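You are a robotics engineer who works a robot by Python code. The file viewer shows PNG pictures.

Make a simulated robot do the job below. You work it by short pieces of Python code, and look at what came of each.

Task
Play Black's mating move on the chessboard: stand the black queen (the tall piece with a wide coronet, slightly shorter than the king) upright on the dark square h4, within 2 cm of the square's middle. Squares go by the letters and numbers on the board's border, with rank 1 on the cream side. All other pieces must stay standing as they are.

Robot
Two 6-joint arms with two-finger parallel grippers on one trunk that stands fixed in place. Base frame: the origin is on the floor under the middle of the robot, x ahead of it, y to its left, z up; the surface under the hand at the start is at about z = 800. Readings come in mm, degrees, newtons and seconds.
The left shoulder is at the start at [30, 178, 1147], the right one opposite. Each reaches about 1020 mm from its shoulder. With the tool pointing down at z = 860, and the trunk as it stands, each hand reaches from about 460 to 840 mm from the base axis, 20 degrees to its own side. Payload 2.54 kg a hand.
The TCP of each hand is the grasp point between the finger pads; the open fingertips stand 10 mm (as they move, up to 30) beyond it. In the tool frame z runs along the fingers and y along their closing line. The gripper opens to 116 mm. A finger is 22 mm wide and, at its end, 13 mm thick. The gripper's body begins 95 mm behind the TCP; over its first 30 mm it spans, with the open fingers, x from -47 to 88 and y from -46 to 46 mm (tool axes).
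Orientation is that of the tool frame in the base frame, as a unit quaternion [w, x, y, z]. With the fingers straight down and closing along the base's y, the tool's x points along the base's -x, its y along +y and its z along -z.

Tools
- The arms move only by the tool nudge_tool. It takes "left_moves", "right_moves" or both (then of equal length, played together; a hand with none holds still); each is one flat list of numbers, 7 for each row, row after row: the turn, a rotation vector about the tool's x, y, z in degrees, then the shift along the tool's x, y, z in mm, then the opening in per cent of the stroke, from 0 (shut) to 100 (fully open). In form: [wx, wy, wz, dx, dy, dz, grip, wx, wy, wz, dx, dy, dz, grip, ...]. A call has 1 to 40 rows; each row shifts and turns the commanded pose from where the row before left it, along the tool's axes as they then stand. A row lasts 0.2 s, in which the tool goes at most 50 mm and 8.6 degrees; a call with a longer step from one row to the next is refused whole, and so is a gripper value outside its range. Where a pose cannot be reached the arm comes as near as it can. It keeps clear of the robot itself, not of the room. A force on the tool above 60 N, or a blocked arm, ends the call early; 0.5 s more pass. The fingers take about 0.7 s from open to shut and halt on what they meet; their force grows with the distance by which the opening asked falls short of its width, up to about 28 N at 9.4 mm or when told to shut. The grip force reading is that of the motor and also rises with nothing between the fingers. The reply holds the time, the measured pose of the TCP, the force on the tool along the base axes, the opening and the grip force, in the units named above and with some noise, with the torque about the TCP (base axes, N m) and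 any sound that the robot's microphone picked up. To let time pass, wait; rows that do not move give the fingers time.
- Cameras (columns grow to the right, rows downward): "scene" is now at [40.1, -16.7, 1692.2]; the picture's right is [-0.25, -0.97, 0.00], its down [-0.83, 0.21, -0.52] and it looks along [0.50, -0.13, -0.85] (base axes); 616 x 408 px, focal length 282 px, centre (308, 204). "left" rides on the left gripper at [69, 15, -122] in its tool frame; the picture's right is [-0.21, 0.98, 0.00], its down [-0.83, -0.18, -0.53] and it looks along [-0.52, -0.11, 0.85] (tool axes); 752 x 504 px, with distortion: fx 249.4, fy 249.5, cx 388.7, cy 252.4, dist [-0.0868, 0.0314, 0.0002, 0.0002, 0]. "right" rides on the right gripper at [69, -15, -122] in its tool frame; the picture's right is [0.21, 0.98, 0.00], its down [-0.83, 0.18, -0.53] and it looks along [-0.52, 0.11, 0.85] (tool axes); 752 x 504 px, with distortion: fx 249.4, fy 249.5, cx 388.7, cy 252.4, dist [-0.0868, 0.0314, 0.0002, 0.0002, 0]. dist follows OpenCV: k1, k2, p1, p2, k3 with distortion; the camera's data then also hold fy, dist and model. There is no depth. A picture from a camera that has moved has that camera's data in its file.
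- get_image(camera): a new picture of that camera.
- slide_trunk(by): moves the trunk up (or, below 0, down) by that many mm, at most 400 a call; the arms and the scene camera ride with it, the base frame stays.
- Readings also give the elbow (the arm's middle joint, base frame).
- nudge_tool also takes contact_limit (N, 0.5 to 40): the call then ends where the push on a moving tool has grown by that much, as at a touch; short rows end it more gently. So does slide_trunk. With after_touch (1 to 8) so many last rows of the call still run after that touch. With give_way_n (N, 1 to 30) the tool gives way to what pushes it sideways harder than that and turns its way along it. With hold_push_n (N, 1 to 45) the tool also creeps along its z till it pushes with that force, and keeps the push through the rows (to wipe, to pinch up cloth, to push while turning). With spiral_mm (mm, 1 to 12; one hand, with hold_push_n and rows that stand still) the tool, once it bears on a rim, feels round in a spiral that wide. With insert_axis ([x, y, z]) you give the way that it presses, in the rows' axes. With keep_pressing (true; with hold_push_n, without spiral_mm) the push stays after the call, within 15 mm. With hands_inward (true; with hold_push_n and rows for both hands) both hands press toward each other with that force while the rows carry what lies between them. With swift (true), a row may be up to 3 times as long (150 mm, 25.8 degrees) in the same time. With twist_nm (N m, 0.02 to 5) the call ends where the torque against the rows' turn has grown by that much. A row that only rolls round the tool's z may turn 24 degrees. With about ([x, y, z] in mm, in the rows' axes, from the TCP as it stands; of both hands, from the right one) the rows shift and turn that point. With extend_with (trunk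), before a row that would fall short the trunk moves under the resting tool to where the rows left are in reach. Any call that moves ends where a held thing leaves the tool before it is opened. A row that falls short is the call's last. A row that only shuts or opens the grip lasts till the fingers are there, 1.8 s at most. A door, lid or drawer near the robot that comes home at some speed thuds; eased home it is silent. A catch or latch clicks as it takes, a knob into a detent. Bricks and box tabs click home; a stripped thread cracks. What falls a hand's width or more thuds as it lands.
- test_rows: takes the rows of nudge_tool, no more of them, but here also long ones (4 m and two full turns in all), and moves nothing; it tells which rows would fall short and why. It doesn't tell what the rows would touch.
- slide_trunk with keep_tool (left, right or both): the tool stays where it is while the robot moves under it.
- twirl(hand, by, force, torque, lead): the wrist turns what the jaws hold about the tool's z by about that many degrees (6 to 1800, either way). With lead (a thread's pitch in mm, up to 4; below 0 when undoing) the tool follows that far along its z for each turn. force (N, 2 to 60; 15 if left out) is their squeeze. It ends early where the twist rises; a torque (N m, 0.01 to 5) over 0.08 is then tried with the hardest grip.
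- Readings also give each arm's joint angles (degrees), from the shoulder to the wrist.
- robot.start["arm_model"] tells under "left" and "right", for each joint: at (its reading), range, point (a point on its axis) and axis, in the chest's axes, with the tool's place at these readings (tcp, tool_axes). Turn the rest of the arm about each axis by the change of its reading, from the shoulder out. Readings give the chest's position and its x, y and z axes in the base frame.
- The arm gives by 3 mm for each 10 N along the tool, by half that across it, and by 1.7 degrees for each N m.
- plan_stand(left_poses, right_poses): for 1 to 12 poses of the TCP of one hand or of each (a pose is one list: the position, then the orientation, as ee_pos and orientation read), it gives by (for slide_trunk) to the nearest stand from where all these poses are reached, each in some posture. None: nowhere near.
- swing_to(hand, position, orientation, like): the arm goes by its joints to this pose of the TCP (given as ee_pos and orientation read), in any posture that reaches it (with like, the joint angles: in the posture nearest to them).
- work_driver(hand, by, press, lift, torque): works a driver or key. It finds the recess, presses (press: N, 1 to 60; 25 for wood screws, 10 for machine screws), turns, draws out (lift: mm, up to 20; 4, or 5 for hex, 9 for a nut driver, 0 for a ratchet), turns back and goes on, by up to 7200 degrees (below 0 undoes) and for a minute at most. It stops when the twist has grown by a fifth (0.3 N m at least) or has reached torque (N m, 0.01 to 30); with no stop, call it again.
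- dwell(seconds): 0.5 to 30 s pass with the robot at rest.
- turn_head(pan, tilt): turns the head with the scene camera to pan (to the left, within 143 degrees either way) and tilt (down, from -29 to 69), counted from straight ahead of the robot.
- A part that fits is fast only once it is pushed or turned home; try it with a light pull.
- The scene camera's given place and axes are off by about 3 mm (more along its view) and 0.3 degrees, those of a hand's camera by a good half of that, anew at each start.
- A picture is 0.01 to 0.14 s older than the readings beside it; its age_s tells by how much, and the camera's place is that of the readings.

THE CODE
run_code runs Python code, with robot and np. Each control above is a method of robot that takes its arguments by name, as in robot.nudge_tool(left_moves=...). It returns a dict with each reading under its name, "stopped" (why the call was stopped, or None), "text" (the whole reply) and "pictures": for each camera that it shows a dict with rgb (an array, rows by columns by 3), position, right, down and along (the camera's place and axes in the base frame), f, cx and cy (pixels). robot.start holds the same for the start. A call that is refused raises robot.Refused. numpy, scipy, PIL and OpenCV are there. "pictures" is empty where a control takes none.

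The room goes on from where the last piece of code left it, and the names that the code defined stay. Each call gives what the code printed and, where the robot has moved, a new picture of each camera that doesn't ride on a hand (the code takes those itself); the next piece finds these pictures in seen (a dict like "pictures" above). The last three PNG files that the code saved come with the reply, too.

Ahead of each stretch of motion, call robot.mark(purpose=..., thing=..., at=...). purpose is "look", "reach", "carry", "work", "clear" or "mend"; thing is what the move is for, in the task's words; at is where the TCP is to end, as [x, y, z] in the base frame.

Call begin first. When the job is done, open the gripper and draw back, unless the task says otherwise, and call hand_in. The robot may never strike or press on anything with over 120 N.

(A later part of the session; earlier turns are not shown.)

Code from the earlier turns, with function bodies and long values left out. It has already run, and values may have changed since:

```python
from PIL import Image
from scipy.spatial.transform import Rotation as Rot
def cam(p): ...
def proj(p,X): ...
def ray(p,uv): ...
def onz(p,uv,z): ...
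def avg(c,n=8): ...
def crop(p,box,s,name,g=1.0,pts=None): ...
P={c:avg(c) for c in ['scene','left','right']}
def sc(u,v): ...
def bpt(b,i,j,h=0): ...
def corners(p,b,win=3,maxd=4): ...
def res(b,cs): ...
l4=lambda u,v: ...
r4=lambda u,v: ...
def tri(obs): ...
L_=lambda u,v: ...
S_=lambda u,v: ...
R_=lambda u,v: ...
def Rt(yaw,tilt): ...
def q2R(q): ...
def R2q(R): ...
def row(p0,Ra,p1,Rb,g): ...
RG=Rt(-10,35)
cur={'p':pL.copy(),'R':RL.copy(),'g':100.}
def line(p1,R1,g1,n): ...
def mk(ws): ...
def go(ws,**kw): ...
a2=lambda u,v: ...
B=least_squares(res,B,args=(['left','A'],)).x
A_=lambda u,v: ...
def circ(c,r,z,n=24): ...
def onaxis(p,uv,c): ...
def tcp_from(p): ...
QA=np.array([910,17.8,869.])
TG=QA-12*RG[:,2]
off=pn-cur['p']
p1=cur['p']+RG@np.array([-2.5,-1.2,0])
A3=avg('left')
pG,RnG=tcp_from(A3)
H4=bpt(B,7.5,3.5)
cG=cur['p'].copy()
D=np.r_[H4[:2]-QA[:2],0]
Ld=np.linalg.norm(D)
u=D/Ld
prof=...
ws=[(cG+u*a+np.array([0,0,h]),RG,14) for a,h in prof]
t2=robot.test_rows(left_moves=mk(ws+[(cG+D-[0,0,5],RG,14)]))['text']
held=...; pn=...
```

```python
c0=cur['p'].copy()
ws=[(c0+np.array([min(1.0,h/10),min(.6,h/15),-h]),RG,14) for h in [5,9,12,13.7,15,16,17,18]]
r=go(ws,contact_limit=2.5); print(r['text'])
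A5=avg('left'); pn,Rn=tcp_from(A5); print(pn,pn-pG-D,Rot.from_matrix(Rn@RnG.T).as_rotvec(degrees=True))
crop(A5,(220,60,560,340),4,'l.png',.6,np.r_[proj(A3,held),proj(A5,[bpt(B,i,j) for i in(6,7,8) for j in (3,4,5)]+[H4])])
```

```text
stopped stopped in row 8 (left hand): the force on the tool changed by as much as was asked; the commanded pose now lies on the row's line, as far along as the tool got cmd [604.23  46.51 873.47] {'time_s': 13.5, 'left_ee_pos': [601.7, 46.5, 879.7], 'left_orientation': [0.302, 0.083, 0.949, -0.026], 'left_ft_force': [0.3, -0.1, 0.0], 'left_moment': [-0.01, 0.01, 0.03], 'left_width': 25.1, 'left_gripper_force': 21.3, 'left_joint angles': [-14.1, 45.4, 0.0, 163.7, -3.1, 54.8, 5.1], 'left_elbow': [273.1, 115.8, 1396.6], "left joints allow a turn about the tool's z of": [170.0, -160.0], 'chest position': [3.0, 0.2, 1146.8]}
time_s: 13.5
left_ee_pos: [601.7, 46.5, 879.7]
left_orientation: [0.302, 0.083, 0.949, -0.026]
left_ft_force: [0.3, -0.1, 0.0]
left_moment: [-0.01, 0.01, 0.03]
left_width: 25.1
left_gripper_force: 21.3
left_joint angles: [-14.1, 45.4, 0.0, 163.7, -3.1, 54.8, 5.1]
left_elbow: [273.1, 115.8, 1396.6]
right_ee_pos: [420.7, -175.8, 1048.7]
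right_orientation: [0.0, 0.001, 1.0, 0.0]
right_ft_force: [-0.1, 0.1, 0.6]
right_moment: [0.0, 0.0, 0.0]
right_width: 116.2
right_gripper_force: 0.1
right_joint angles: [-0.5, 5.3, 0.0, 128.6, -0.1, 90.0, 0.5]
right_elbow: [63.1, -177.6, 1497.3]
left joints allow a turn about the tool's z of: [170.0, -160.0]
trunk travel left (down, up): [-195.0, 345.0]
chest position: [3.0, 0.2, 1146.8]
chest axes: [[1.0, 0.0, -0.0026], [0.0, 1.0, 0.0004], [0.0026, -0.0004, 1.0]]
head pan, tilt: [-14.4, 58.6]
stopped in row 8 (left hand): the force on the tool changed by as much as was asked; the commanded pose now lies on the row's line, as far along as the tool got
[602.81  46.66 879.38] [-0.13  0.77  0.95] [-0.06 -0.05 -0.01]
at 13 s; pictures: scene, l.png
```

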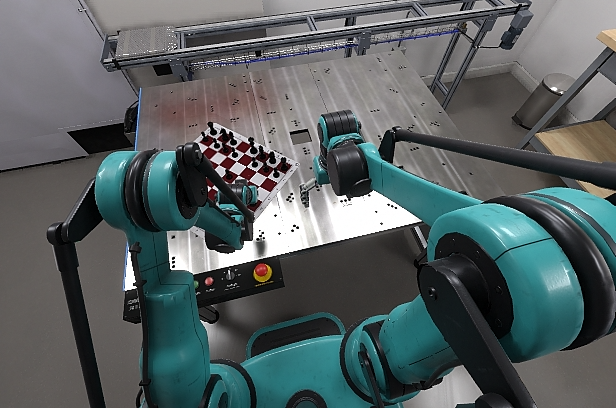

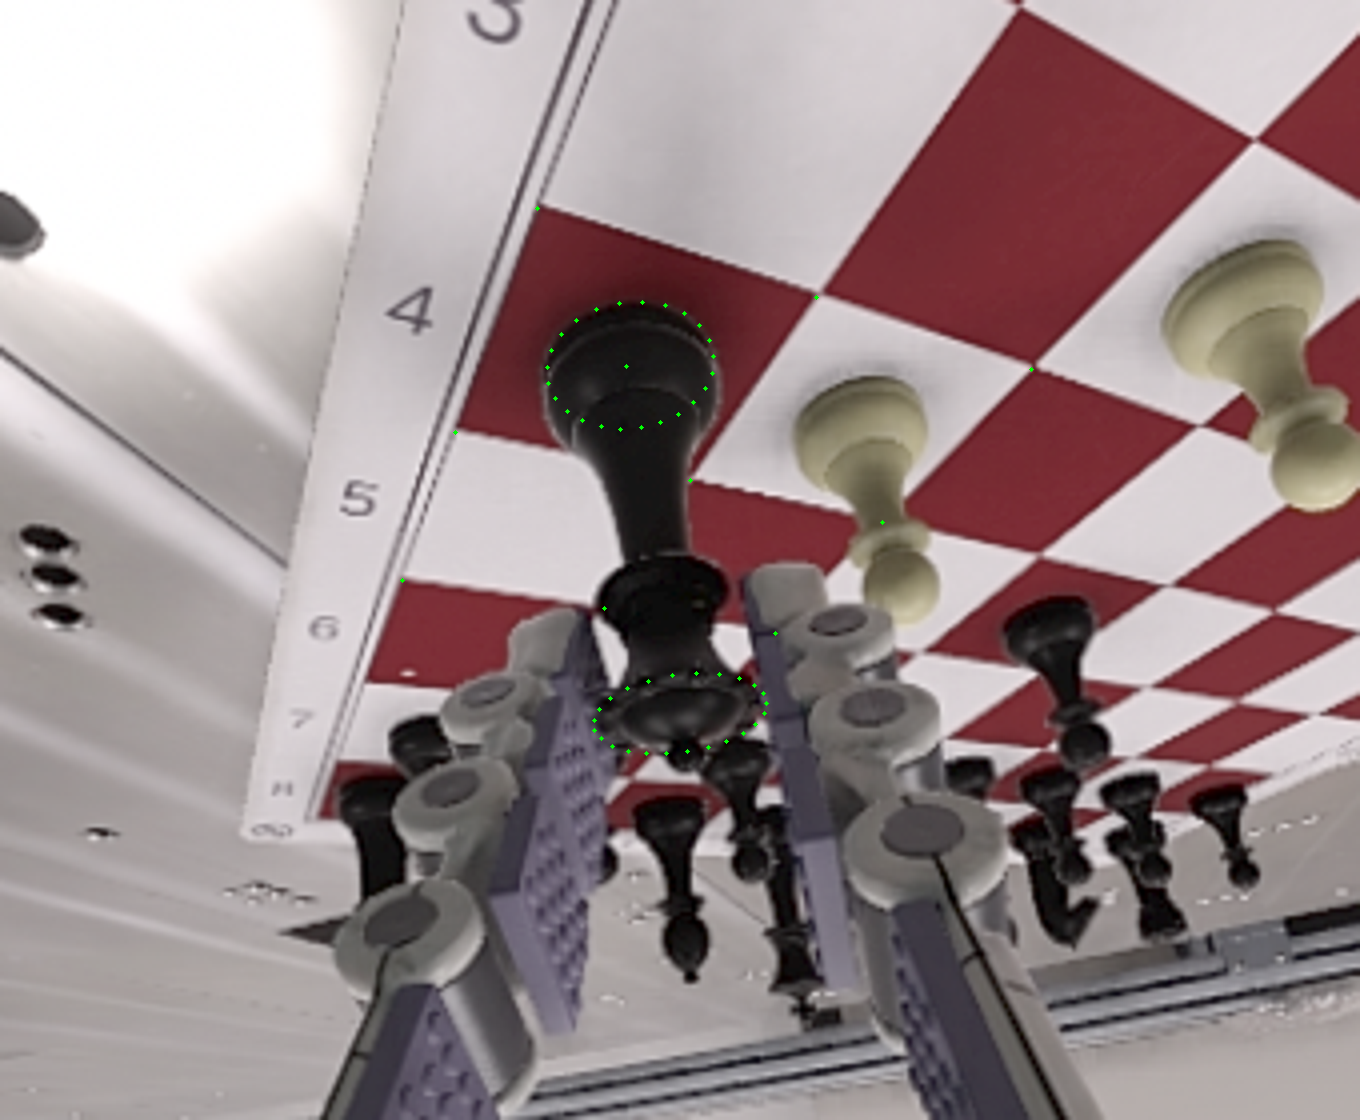

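```python
cur['p']=pn.copy(); c0=pn.copy()
back=np.array([-np.cos(np.radians(10)),np.sin(np.radians(10)),0])
ws=[(c0,RG,23),(c0,RG,30),(c0,RG,42)]+[(c0+back*b+[0,0,h],RG,g) for b,h,g in [(1,6,42),(4,22,42),(9,48,42),(14,80,55),(18,110,75),(21,132,92),(22,140,100)]]
t2=robot.test_rows(left_moves=mk(ws))['text'];print(t2)
if 'every row' in t2:
    robot.mark(purpose='clear',thing='black queen',at=[float(x) for x in ws[-1][0]])
    r=go(ws); print(r['text'])
    A6=avg('left'); S6=avg('scene'); R6=avg('right')
    crop(A6,(230,0,752,260),3,'l.png',.6,proj(A6,circ(H4,15,803)+circ(H4,13,873)))
    crop(S6,(120,105,320,265),6,'s.png',.8)
    both=np.concatenate([P['right']['rgb'][200:420,350:630],R6['rgb'][200:420,350:630]],1)
    Image.fromarray(both).resize((1680,660),Image.BICUBIC).save('r.png')
```

```text
every row is in reach
stopped None cmd [ 581.14   50.48 1019.38] {'time_s': 16.4, 'left_ee_pos': [580.8, 49.0, 1018.7], 'left_orientation': [0.297, 0.083, 0.951, -0.024], 'left_ft_force': [0.2, -0.1, 0.1], 'left_moment': [0.0, 0.02, -0.02], 'left_width': 116.0, 'left_gripper_force': 0.0, 'left_joint angles': [-14.3, 20.3, 0.0, 141.9, -3.2, 55.3, 5.4], 'left_elbow': [150.4, 149.6, 1480.0], "left joints allow a turn about the tool's z of": [170.0, -160.0], 'chest position': [2.7, 0.3, 1146.8]}
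time_s: 16.4
left_ee_pos: [580.8, 49.0, 1018.7]
left_orientation: [0.297, 0.083, 0.951, -0.024]
left_ft_force: [0.2, -0.1, 0.1]
left_moment: [0.0, 0.02, -0.02]
left_width: 116.0
left_gripper_force: 0.0
left_joint angles: [-14.3, 20.3, 0.0, 141.9, -3.2, 55.3, 5.4]
left_elbow: [150.4, 149.6, 1480.0]
right_ee_pos: [420.8, -175.7, 1048.7]
right_orientation: [0.0, 0.001, 1.0, 0.0]
right_ft_force: [0.2, -0.1, 0.2]
right_moment: [0.03, -0.01, 0.0]
right_width: 116.2
right_gripper_force: 0.0
right_joint angles: [-0.5, 5.4, 0.0, 128.6, -0.1, 90.0, 0.5]
right_elbow: [63.1, -177.6, 1497.3]
left joints allow a turn about the tool's z of: [170.0, -160.0]
trunk travel left (down, up): [-195.0, 345.0]
chest position: [2.7, 0.3, 1146.8]
chest axes: [[1.0, 0.0, -0.0024], [0.0, 1.0, 0.0003], [0.0024, -0.0003, 1.0]]
head pan, tilt: [-14.4, 58.6]
at 16 s; pictures: scene, l.png, s.png, r.png
```

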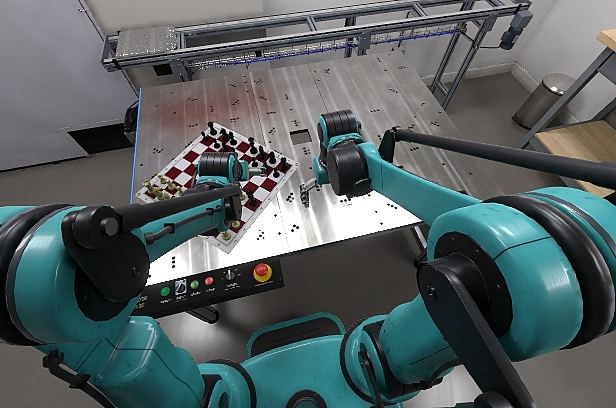

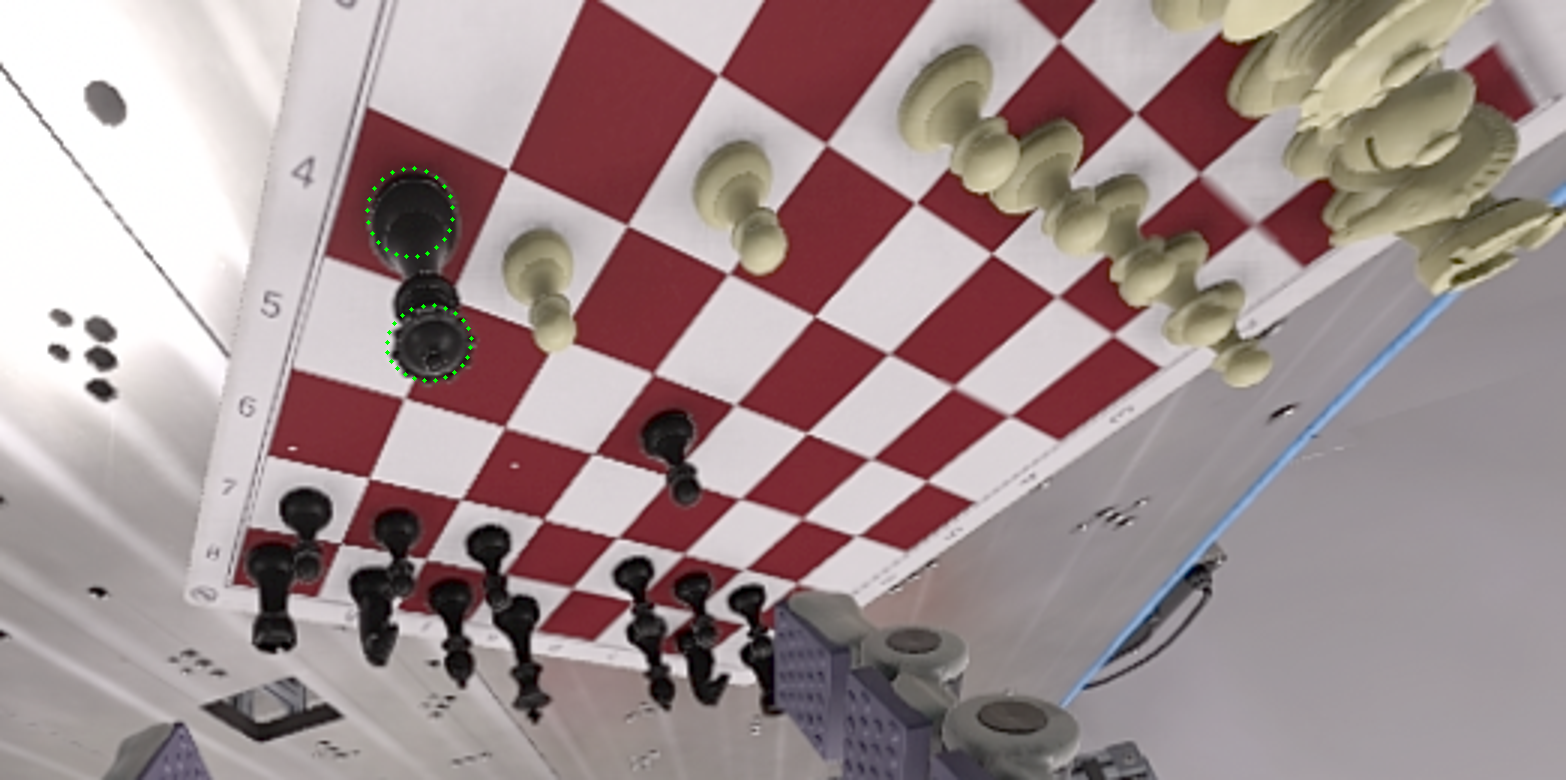

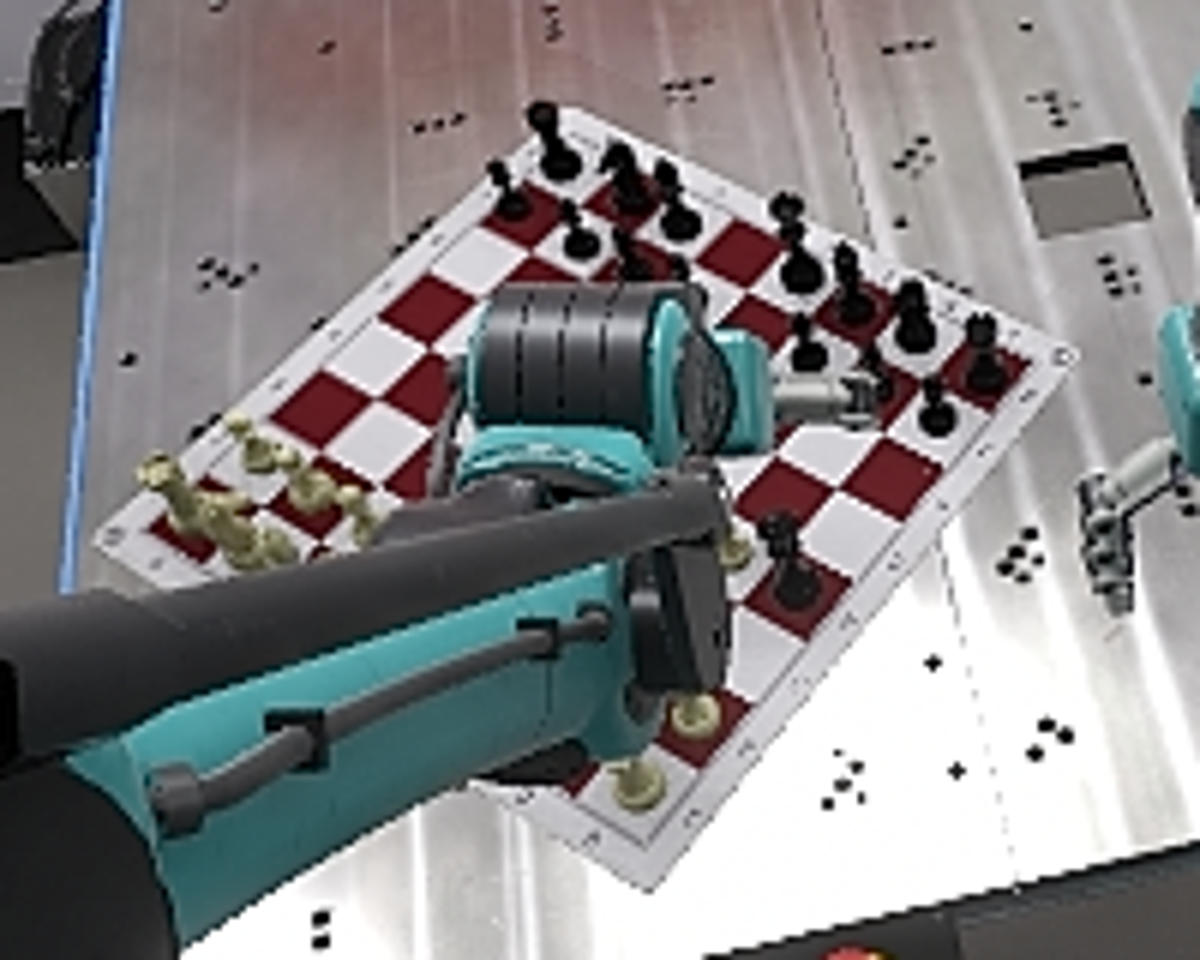

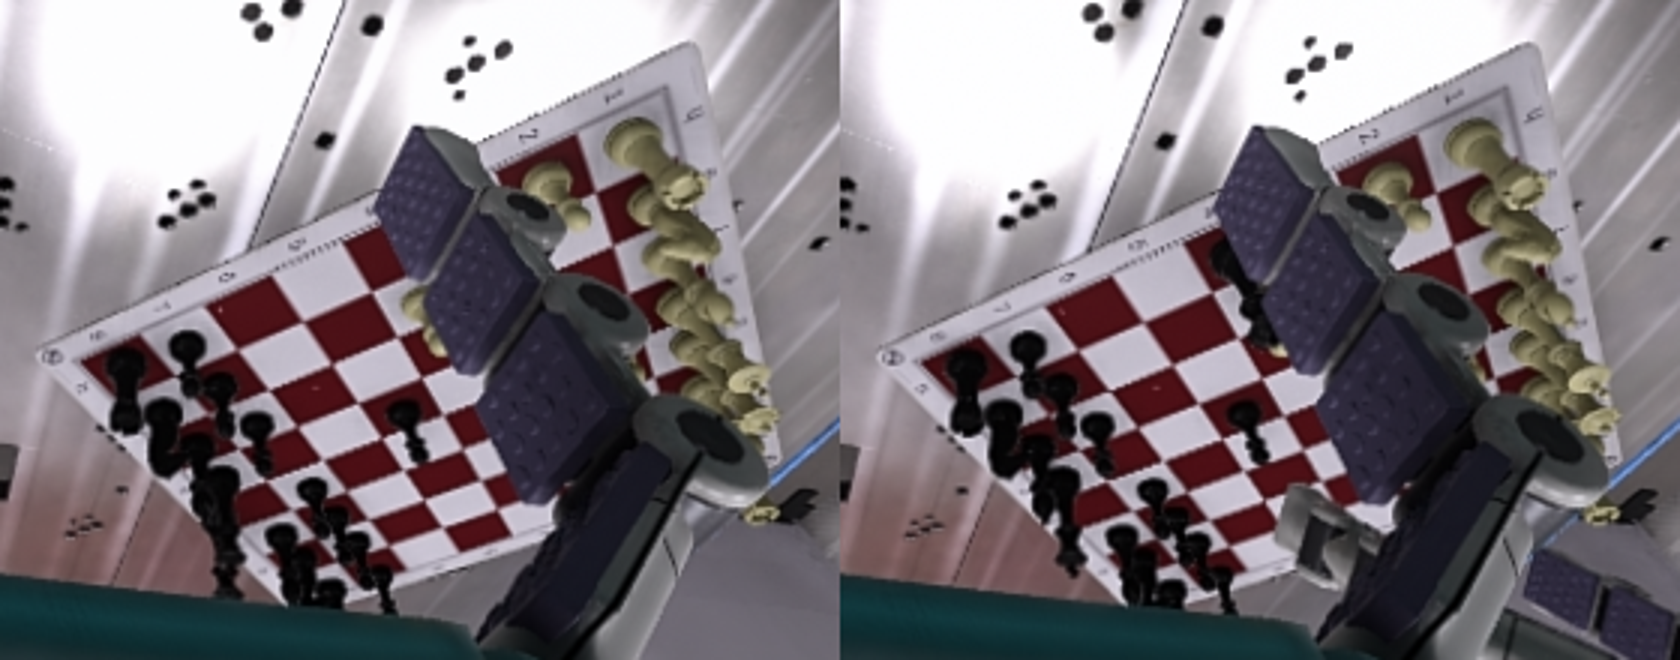

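Request:
hand_in()

```text
Handed in.
```

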